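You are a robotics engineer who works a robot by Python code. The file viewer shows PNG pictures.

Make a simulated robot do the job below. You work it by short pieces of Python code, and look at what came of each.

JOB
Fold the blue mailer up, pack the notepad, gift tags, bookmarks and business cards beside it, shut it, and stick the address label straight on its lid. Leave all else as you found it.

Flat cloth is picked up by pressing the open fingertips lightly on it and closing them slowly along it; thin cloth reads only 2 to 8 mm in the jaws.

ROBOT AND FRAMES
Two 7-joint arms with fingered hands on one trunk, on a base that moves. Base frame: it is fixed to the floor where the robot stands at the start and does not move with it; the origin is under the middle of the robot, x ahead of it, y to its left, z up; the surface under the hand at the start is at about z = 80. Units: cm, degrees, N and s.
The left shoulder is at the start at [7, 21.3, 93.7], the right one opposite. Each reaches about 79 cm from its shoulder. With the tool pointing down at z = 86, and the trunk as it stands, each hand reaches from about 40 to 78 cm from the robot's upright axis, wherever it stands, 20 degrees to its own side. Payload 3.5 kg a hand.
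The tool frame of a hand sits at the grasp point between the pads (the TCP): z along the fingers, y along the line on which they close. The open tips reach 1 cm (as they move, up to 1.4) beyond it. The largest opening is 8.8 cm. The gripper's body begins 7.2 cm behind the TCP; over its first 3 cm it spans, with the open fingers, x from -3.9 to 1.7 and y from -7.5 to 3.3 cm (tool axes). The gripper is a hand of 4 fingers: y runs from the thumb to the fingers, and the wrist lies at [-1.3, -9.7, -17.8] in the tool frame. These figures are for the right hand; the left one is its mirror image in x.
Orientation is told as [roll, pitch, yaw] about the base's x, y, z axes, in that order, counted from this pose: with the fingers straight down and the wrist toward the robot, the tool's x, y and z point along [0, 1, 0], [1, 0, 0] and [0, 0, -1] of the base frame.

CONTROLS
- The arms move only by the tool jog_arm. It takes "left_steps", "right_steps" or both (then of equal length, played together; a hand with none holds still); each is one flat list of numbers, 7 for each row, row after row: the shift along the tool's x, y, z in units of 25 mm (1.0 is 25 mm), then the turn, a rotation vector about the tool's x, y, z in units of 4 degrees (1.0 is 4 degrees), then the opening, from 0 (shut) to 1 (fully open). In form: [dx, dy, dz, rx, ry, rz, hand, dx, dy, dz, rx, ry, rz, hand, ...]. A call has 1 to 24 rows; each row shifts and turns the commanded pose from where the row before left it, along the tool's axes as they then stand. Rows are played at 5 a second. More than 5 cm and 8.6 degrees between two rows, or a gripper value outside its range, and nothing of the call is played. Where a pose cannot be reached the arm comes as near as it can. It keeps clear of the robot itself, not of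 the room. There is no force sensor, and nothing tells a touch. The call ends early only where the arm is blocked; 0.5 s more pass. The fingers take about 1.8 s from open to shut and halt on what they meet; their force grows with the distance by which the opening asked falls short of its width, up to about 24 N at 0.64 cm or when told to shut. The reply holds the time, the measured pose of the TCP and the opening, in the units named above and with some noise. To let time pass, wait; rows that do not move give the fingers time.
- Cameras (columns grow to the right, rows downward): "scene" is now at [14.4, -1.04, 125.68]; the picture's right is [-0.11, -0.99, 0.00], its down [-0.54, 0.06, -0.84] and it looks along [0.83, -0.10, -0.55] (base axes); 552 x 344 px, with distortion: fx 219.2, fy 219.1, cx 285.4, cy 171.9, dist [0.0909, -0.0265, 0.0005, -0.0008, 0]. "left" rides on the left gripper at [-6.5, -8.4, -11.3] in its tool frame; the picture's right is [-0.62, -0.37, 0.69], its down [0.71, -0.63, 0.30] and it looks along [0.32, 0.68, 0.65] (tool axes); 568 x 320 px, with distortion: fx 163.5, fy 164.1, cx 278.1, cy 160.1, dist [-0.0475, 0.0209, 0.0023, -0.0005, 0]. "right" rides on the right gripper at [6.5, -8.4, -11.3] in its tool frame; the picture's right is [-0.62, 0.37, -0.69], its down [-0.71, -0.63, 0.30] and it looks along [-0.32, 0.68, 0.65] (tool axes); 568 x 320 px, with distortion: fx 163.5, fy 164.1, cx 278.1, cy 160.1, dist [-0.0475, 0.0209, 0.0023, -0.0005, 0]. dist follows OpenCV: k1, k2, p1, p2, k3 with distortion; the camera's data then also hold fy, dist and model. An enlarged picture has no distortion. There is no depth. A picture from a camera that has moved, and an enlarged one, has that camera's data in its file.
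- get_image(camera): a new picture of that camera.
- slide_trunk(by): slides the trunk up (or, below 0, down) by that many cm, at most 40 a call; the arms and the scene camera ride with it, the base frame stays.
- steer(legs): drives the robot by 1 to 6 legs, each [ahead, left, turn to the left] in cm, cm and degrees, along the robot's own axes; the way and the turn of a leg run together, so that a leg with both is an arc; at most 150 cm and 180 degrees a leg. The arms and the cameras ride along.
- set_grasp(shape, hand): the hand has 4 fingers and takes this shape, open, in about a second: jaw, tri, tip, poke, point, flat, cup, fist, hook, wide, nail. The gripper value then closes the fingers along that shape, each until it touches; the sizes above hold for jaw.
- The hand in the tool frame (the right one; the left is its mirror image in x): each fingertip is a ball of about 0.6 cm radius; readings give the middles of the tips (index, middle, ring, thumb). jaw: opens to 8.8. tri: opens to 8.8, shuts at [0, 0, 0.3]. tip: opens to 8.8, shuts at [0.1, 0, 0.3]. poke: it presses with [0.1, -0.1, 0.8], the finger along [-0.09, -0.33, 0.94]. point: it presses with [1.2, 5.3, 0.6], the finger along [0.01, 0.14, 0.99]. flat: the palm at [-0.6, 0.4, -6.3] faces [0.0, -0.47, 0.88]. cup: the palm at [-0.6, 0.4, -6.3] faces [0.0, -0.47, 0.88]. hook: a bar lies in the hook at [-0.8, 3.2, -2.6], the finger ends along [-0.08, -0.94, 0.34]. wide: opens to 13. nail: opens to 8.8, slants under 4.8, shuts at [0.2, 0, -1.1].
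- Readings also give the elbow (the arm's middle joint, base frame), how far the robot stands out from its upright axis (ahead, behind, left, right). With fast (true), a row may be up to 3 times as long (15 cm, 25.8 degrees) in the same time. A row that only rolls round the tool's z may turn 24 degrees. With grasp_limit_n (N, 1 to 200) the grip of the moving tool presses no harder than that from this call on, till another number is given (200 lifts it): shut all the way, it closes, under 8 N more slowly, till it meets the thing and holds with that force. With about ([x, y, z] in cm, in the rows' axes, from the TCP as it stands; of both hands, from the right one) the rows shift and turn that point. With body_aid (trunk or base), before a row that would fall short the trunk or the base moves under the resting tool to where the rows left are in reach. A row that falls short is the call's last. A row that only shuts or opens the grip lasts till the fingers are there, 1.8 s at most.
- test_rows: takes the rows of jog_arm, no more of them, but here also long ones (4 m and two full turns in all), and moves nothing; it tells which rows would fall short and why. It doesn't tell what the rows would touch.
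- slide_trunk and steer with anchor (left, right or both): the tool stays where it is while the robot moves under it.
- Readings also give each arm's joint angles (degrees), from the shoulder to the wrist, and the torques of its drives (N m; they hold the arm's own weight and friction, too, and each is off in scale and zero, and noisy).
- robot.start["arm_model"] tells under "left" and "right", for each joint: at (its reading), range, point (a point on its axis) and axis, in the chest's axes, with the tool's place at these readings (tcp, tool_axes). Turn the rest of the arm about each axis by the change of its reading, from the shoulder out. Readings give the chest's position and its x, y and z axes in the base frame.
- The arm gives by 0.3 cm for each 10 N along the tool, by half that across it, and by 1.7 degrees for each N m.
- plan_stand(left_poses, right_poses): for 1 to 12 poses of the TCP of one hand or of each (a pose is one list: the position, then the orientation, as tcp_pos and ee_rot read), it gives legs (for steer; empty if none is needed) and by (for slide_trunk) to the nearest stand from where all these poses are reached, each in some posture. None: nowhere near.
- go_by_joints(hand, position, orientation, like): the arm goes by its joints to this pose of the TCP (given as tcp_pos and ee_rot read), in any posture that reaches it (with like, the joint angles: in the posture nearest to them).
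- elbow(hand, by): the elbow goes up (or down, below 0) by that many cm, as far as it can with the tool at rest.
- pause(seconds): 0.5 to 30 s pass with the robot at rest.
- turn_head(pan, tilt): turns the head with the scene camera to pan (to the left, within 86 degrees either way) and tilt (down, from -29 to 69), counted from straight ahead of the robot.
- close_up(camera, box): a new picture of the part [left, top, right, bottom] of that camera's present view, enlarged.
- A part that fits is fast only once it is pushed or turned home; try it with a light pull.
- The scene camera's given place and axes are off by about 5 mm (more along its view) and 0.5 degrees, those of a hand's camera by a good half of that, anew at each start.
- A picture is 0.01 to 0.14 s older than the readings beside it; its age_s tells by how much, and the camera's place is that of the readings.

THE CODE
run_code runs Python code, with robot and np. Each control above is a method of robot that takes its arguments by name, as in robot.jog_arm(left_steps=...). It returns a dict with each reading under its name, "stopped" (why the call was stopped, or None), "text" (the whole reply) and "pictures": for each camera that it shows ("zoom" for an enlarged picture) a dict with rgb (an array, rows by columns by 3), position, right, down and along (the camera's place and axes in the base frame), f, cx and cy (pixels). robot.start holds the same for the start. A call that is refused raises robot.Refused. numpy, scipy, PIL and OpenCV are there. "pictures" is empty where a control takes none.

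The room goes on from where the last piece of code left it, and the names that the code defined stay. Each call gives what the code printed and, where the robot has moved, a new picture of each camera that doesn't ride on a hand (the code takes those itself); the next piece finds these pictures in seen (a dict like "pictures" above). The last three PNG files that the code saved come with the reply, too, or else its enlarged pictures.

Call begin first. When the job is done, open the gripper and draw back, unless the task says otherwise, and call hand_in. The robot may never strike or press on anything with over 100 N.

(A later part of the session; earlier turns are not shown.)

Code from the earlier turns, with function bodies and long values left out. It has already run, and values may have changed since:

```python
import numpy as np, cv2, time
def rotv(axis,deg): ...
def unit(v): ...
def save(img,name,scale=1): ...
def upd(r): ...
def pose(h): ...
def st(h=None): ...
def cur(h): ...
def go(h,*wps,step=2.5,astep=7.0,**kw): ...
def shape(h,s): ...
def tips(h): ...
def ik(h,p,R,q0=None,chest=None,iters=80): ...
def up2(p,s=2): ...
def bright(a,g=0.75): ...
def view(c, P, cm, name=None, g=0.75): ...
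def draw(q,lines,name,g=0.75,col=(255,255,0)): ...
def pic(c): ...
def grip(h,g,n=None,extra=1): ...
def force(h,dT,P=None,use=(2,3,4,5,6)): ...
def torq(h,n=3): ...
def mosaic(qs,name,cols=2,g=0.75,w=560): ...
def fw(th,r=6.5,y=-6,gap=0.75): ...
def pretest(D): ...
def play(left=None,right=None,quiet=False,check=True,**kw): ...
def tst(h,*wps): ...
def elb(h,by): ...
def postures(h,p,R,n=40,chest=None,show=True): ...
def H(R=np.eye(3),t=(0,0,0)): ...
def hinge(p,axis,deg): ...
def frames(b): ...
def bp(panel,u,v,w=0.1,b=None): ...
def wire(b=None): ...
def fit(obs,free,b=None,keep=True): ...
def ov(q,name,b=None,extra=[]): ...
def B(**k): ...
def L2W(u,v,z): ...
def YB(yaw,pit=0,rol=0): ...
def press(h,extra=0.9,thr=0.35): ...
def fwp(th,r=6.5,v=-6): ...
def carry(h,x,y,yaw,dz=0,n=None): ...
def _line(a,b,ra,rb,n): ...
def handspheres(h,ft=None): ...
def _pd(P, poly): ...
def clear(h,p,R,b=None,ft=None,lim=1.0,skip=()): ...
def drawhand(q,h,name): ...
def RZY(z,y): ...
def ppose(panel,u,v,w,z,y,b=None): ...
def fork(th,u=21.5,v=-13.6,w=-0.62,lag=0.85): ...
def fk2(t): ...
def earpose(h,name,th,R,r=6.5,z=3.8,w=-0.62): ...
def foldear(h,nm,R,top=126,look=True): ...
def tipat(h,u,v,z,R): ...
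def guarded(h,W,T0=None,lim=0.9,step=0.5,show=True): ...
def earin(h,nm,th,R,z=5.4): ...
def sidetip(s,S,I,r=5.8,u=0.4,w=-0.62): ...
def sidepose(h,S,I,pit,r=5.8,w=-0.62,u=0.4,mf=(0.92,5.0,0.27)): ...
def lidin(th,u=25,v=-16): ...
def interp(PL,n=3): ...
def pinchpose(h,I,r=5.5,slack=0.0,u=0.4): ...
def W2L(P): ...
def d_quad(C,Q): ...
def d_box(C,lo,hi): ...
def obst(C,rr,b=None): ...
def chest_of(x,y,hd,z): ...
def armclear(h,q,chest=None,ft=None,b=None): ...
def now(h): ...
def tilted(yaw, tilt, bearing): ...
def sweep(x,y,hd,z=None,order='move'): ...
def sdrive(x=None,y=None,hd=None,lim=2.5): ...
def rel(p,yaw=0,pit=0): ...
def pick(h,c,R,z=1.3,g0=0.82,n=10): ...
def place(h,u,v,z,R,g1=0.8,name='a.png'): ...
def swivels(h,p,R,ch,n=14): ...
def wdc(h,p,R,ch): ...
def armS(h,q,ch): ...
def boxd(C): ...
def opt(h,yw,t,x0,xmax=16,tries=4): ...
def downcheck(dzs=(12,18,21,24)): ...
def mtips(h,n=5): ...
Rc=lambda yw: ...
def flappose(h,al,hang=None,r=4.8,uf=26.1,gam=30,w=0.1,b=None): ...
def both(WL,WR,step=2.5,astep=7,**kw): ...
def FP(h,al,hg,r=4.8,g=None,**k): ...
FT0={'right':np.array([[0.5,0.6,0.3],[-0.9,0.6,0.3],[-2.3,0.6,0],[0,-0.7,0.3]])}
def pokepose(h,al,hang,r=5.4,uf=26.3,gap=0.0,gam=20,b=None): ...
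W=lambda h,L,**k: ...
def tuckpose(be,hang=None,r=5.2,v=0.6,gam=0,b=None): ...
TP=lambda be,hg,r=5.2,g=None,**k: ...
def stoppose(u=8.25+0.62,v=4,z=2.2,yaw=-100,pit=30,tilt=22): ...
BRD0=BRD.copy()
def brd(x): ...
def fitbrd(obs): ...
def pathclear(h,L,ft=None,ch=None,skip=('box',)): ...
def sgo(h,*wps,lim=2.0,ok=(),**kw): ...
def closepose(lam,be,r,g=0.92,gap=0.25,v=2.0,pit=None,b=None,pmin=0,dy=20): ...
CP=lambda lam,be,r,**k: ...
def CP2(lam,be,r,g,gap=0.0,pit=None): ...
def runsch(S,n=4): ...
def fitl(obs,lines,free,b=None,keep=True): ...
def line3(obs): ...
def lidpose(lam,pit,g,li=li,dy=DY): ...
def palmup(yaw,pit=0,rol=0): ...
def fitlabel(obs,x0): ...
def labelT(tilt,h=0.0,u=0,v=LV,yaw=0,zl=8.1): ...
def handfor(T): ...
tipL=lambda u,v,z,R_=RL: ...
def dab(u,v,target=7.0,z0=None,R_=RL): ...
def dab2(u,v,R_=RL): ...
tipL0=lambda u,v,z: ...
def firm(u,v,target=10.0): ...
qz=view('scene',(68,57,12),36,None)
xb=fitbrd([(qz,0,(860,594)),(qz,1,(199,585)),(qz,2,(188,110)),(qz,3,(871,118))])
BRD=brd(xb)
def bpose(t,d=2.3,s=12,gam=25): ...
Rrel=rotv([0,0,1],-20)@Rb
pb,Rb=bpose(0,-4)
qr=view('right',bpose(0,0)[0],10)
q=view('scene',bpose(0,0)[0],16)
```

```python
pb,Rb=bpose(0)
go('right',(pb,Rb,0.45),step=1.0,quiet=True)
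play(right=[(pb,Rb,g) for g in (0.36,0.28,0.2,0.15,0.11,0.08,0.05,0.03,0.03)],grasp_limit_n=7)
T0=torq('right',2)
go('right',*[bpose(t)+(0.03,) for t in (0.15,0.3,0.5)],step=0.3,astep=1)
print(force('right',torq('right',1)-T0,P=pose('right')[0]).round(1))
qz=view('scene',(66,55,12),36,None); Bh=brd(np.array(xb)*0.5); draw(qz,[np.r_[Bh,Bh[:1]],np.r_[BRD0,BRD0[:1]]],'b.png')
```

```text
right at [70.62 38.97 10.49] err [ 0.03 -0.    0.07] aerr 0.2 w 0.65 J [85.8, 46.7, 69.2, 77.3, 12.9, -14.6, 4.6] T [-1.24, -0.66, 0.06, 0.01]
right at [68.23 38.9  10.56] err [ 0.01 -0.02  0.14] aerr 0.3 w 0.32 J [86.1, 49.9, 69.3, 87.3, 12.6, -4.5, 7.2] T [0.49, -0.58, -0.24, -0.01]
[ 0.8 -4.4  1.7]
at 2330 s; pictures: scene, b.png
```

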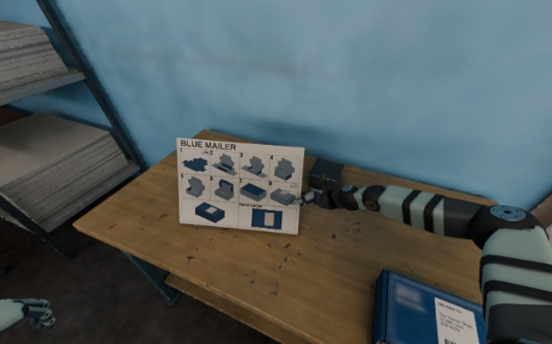

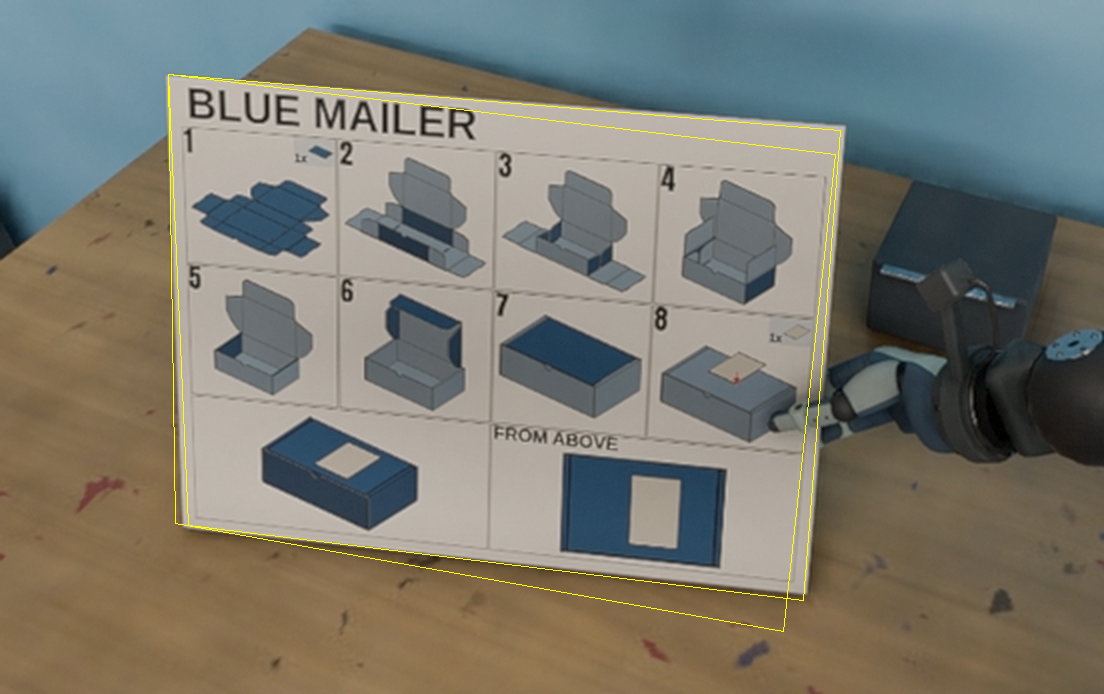

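```python
go('right',*[bpose(t)+(0.03,) for t in (0.7,0.85,1.04)],step=0.3,astep=1)
p,R,_=cur('right')
play(right=[(p,R,g) for g in (0.1,0.18,0.26,0.35,0.45,0.45)],quiet=True)
BRD=BRD0.copy()
go('right',bpose(1.04,-5)+(0.45,),step=1.2,quiet=True)
sgo('right',(cur('right')[0]+[1,-8,9],None,None))
qz=view('scene',(66,55,12),36,None); draw(qz,[np.r_[BRD0,BRD0[:1]]],'b.png')
```

```text
right at [65.64 38.87 10.36] err [ 0.03 -0.05 -0.06] aerr 0.2 w 0.37 J [86.1, 51.9, 69.0, 96.5, 12.3, 5.7, 10.0] T [-0.16, -0.85, -0.16, 0.02]
path {'hand:board': 5.6}
right at [68.28 23.54 19.66] err [ 0.14 -0.25  0.24] aerr 0.3 w 3.92 J [103.9, 80.4, 68.5, 108.0, 28.9, -10.6, 3.9] T [-0.76, -0.74, -0.13, 0.06]
at 2339 s; pictures: scene, b.png
```

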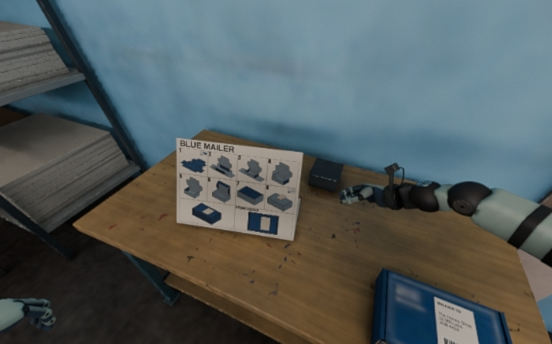

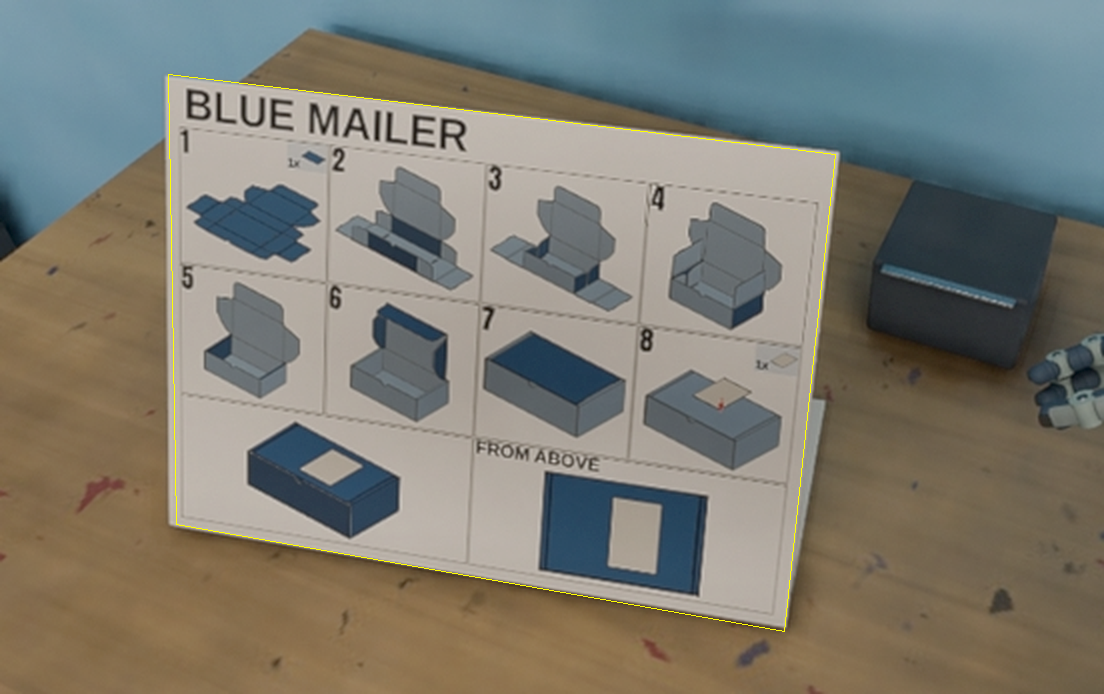

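```python
sgo('right',((62,10,24),None,None))
sdrive(x=-28,y=0); sdrive(hd=5)
grip('right',1.0,extra=4); grip('left',1.0,extra=4)
upd(robot.turn_head(pan=-2,tilt=32))
upd(robot.pause(seconds=15)); st()
q=view('scene',L2W(0,0,5),20,None); ov(q,'b.png')
save(bright(q['rgb']),'a.png')
qq=pic('scene'); save(bright(up2(qq)['rgb']),'c.png')
```

```text
path {}
right at [61.75  9.9  24.04] err [-0.25 -0.1   0.04] aerr 0.3 w 3.92 J [107.6, 109.7, 83.3, 120.8, 51.6, -23.0, -6.1] T [-0.73, -0.83, -0.2, -0.06]
sweep {}
base [-27.38  -0.1   35.2 ] None
sweep {}
base [-27.99   0.36   4.6 ] None
right w 8.32
left w 8.73
left [ 1.93 39.57 20.78] [  0.2  -0.1 -23.7] jaw w 8.73 J [134.0, 108.0, 78.1, 132.9, 83.5, -11.3, -87.7] elb [-29.  50.  32.]
right [ 13.94 -30.82  23.98] [ 64.7  29.5 -18.4] jaw w 8.32 J [107.6, 109.5, 83.3, 120.6, 51.6, -23.1, -6.2] elb [-23. -50.  34.]
t 2369.1 base [-27.99   0.36   4.7 ] chest [-27.7   0.1  37.2] stopped None
at 2369 s; pictures: scene, b.png, a.png, c.png
```

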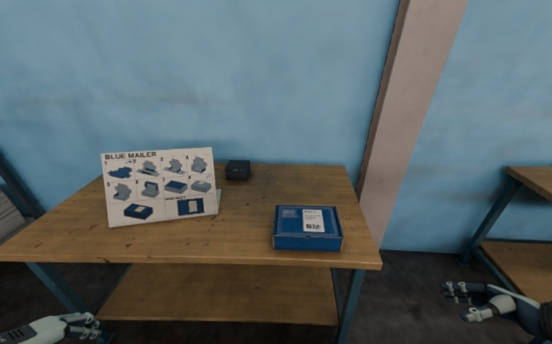

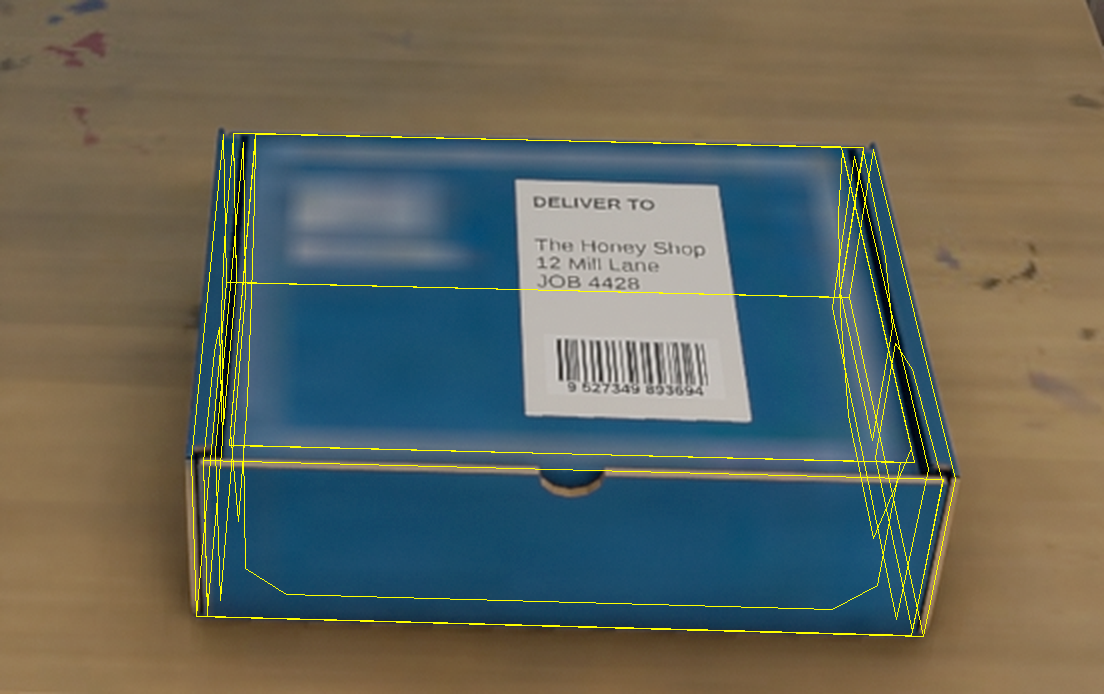

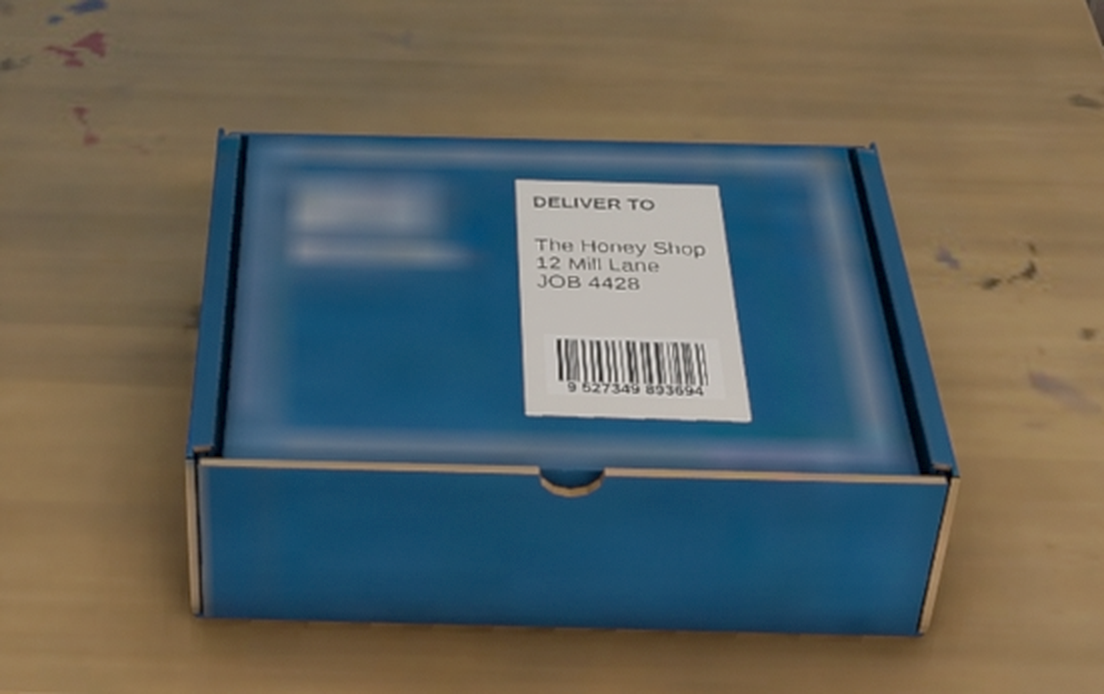

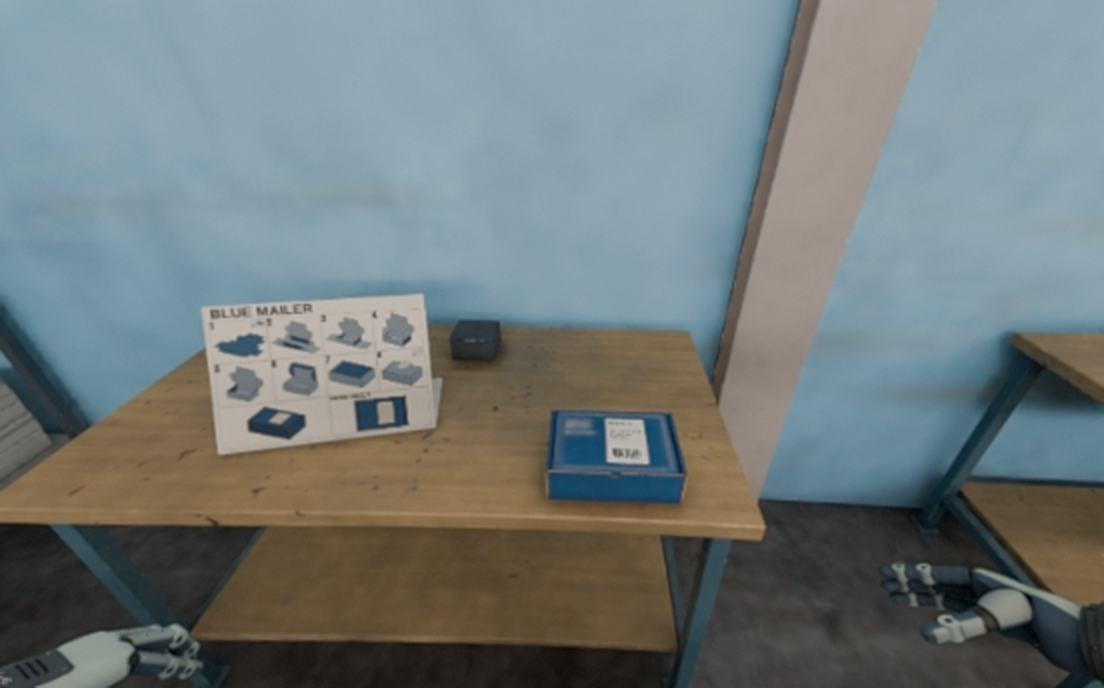

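Request:
hand_in()

```text
Handed in.
```

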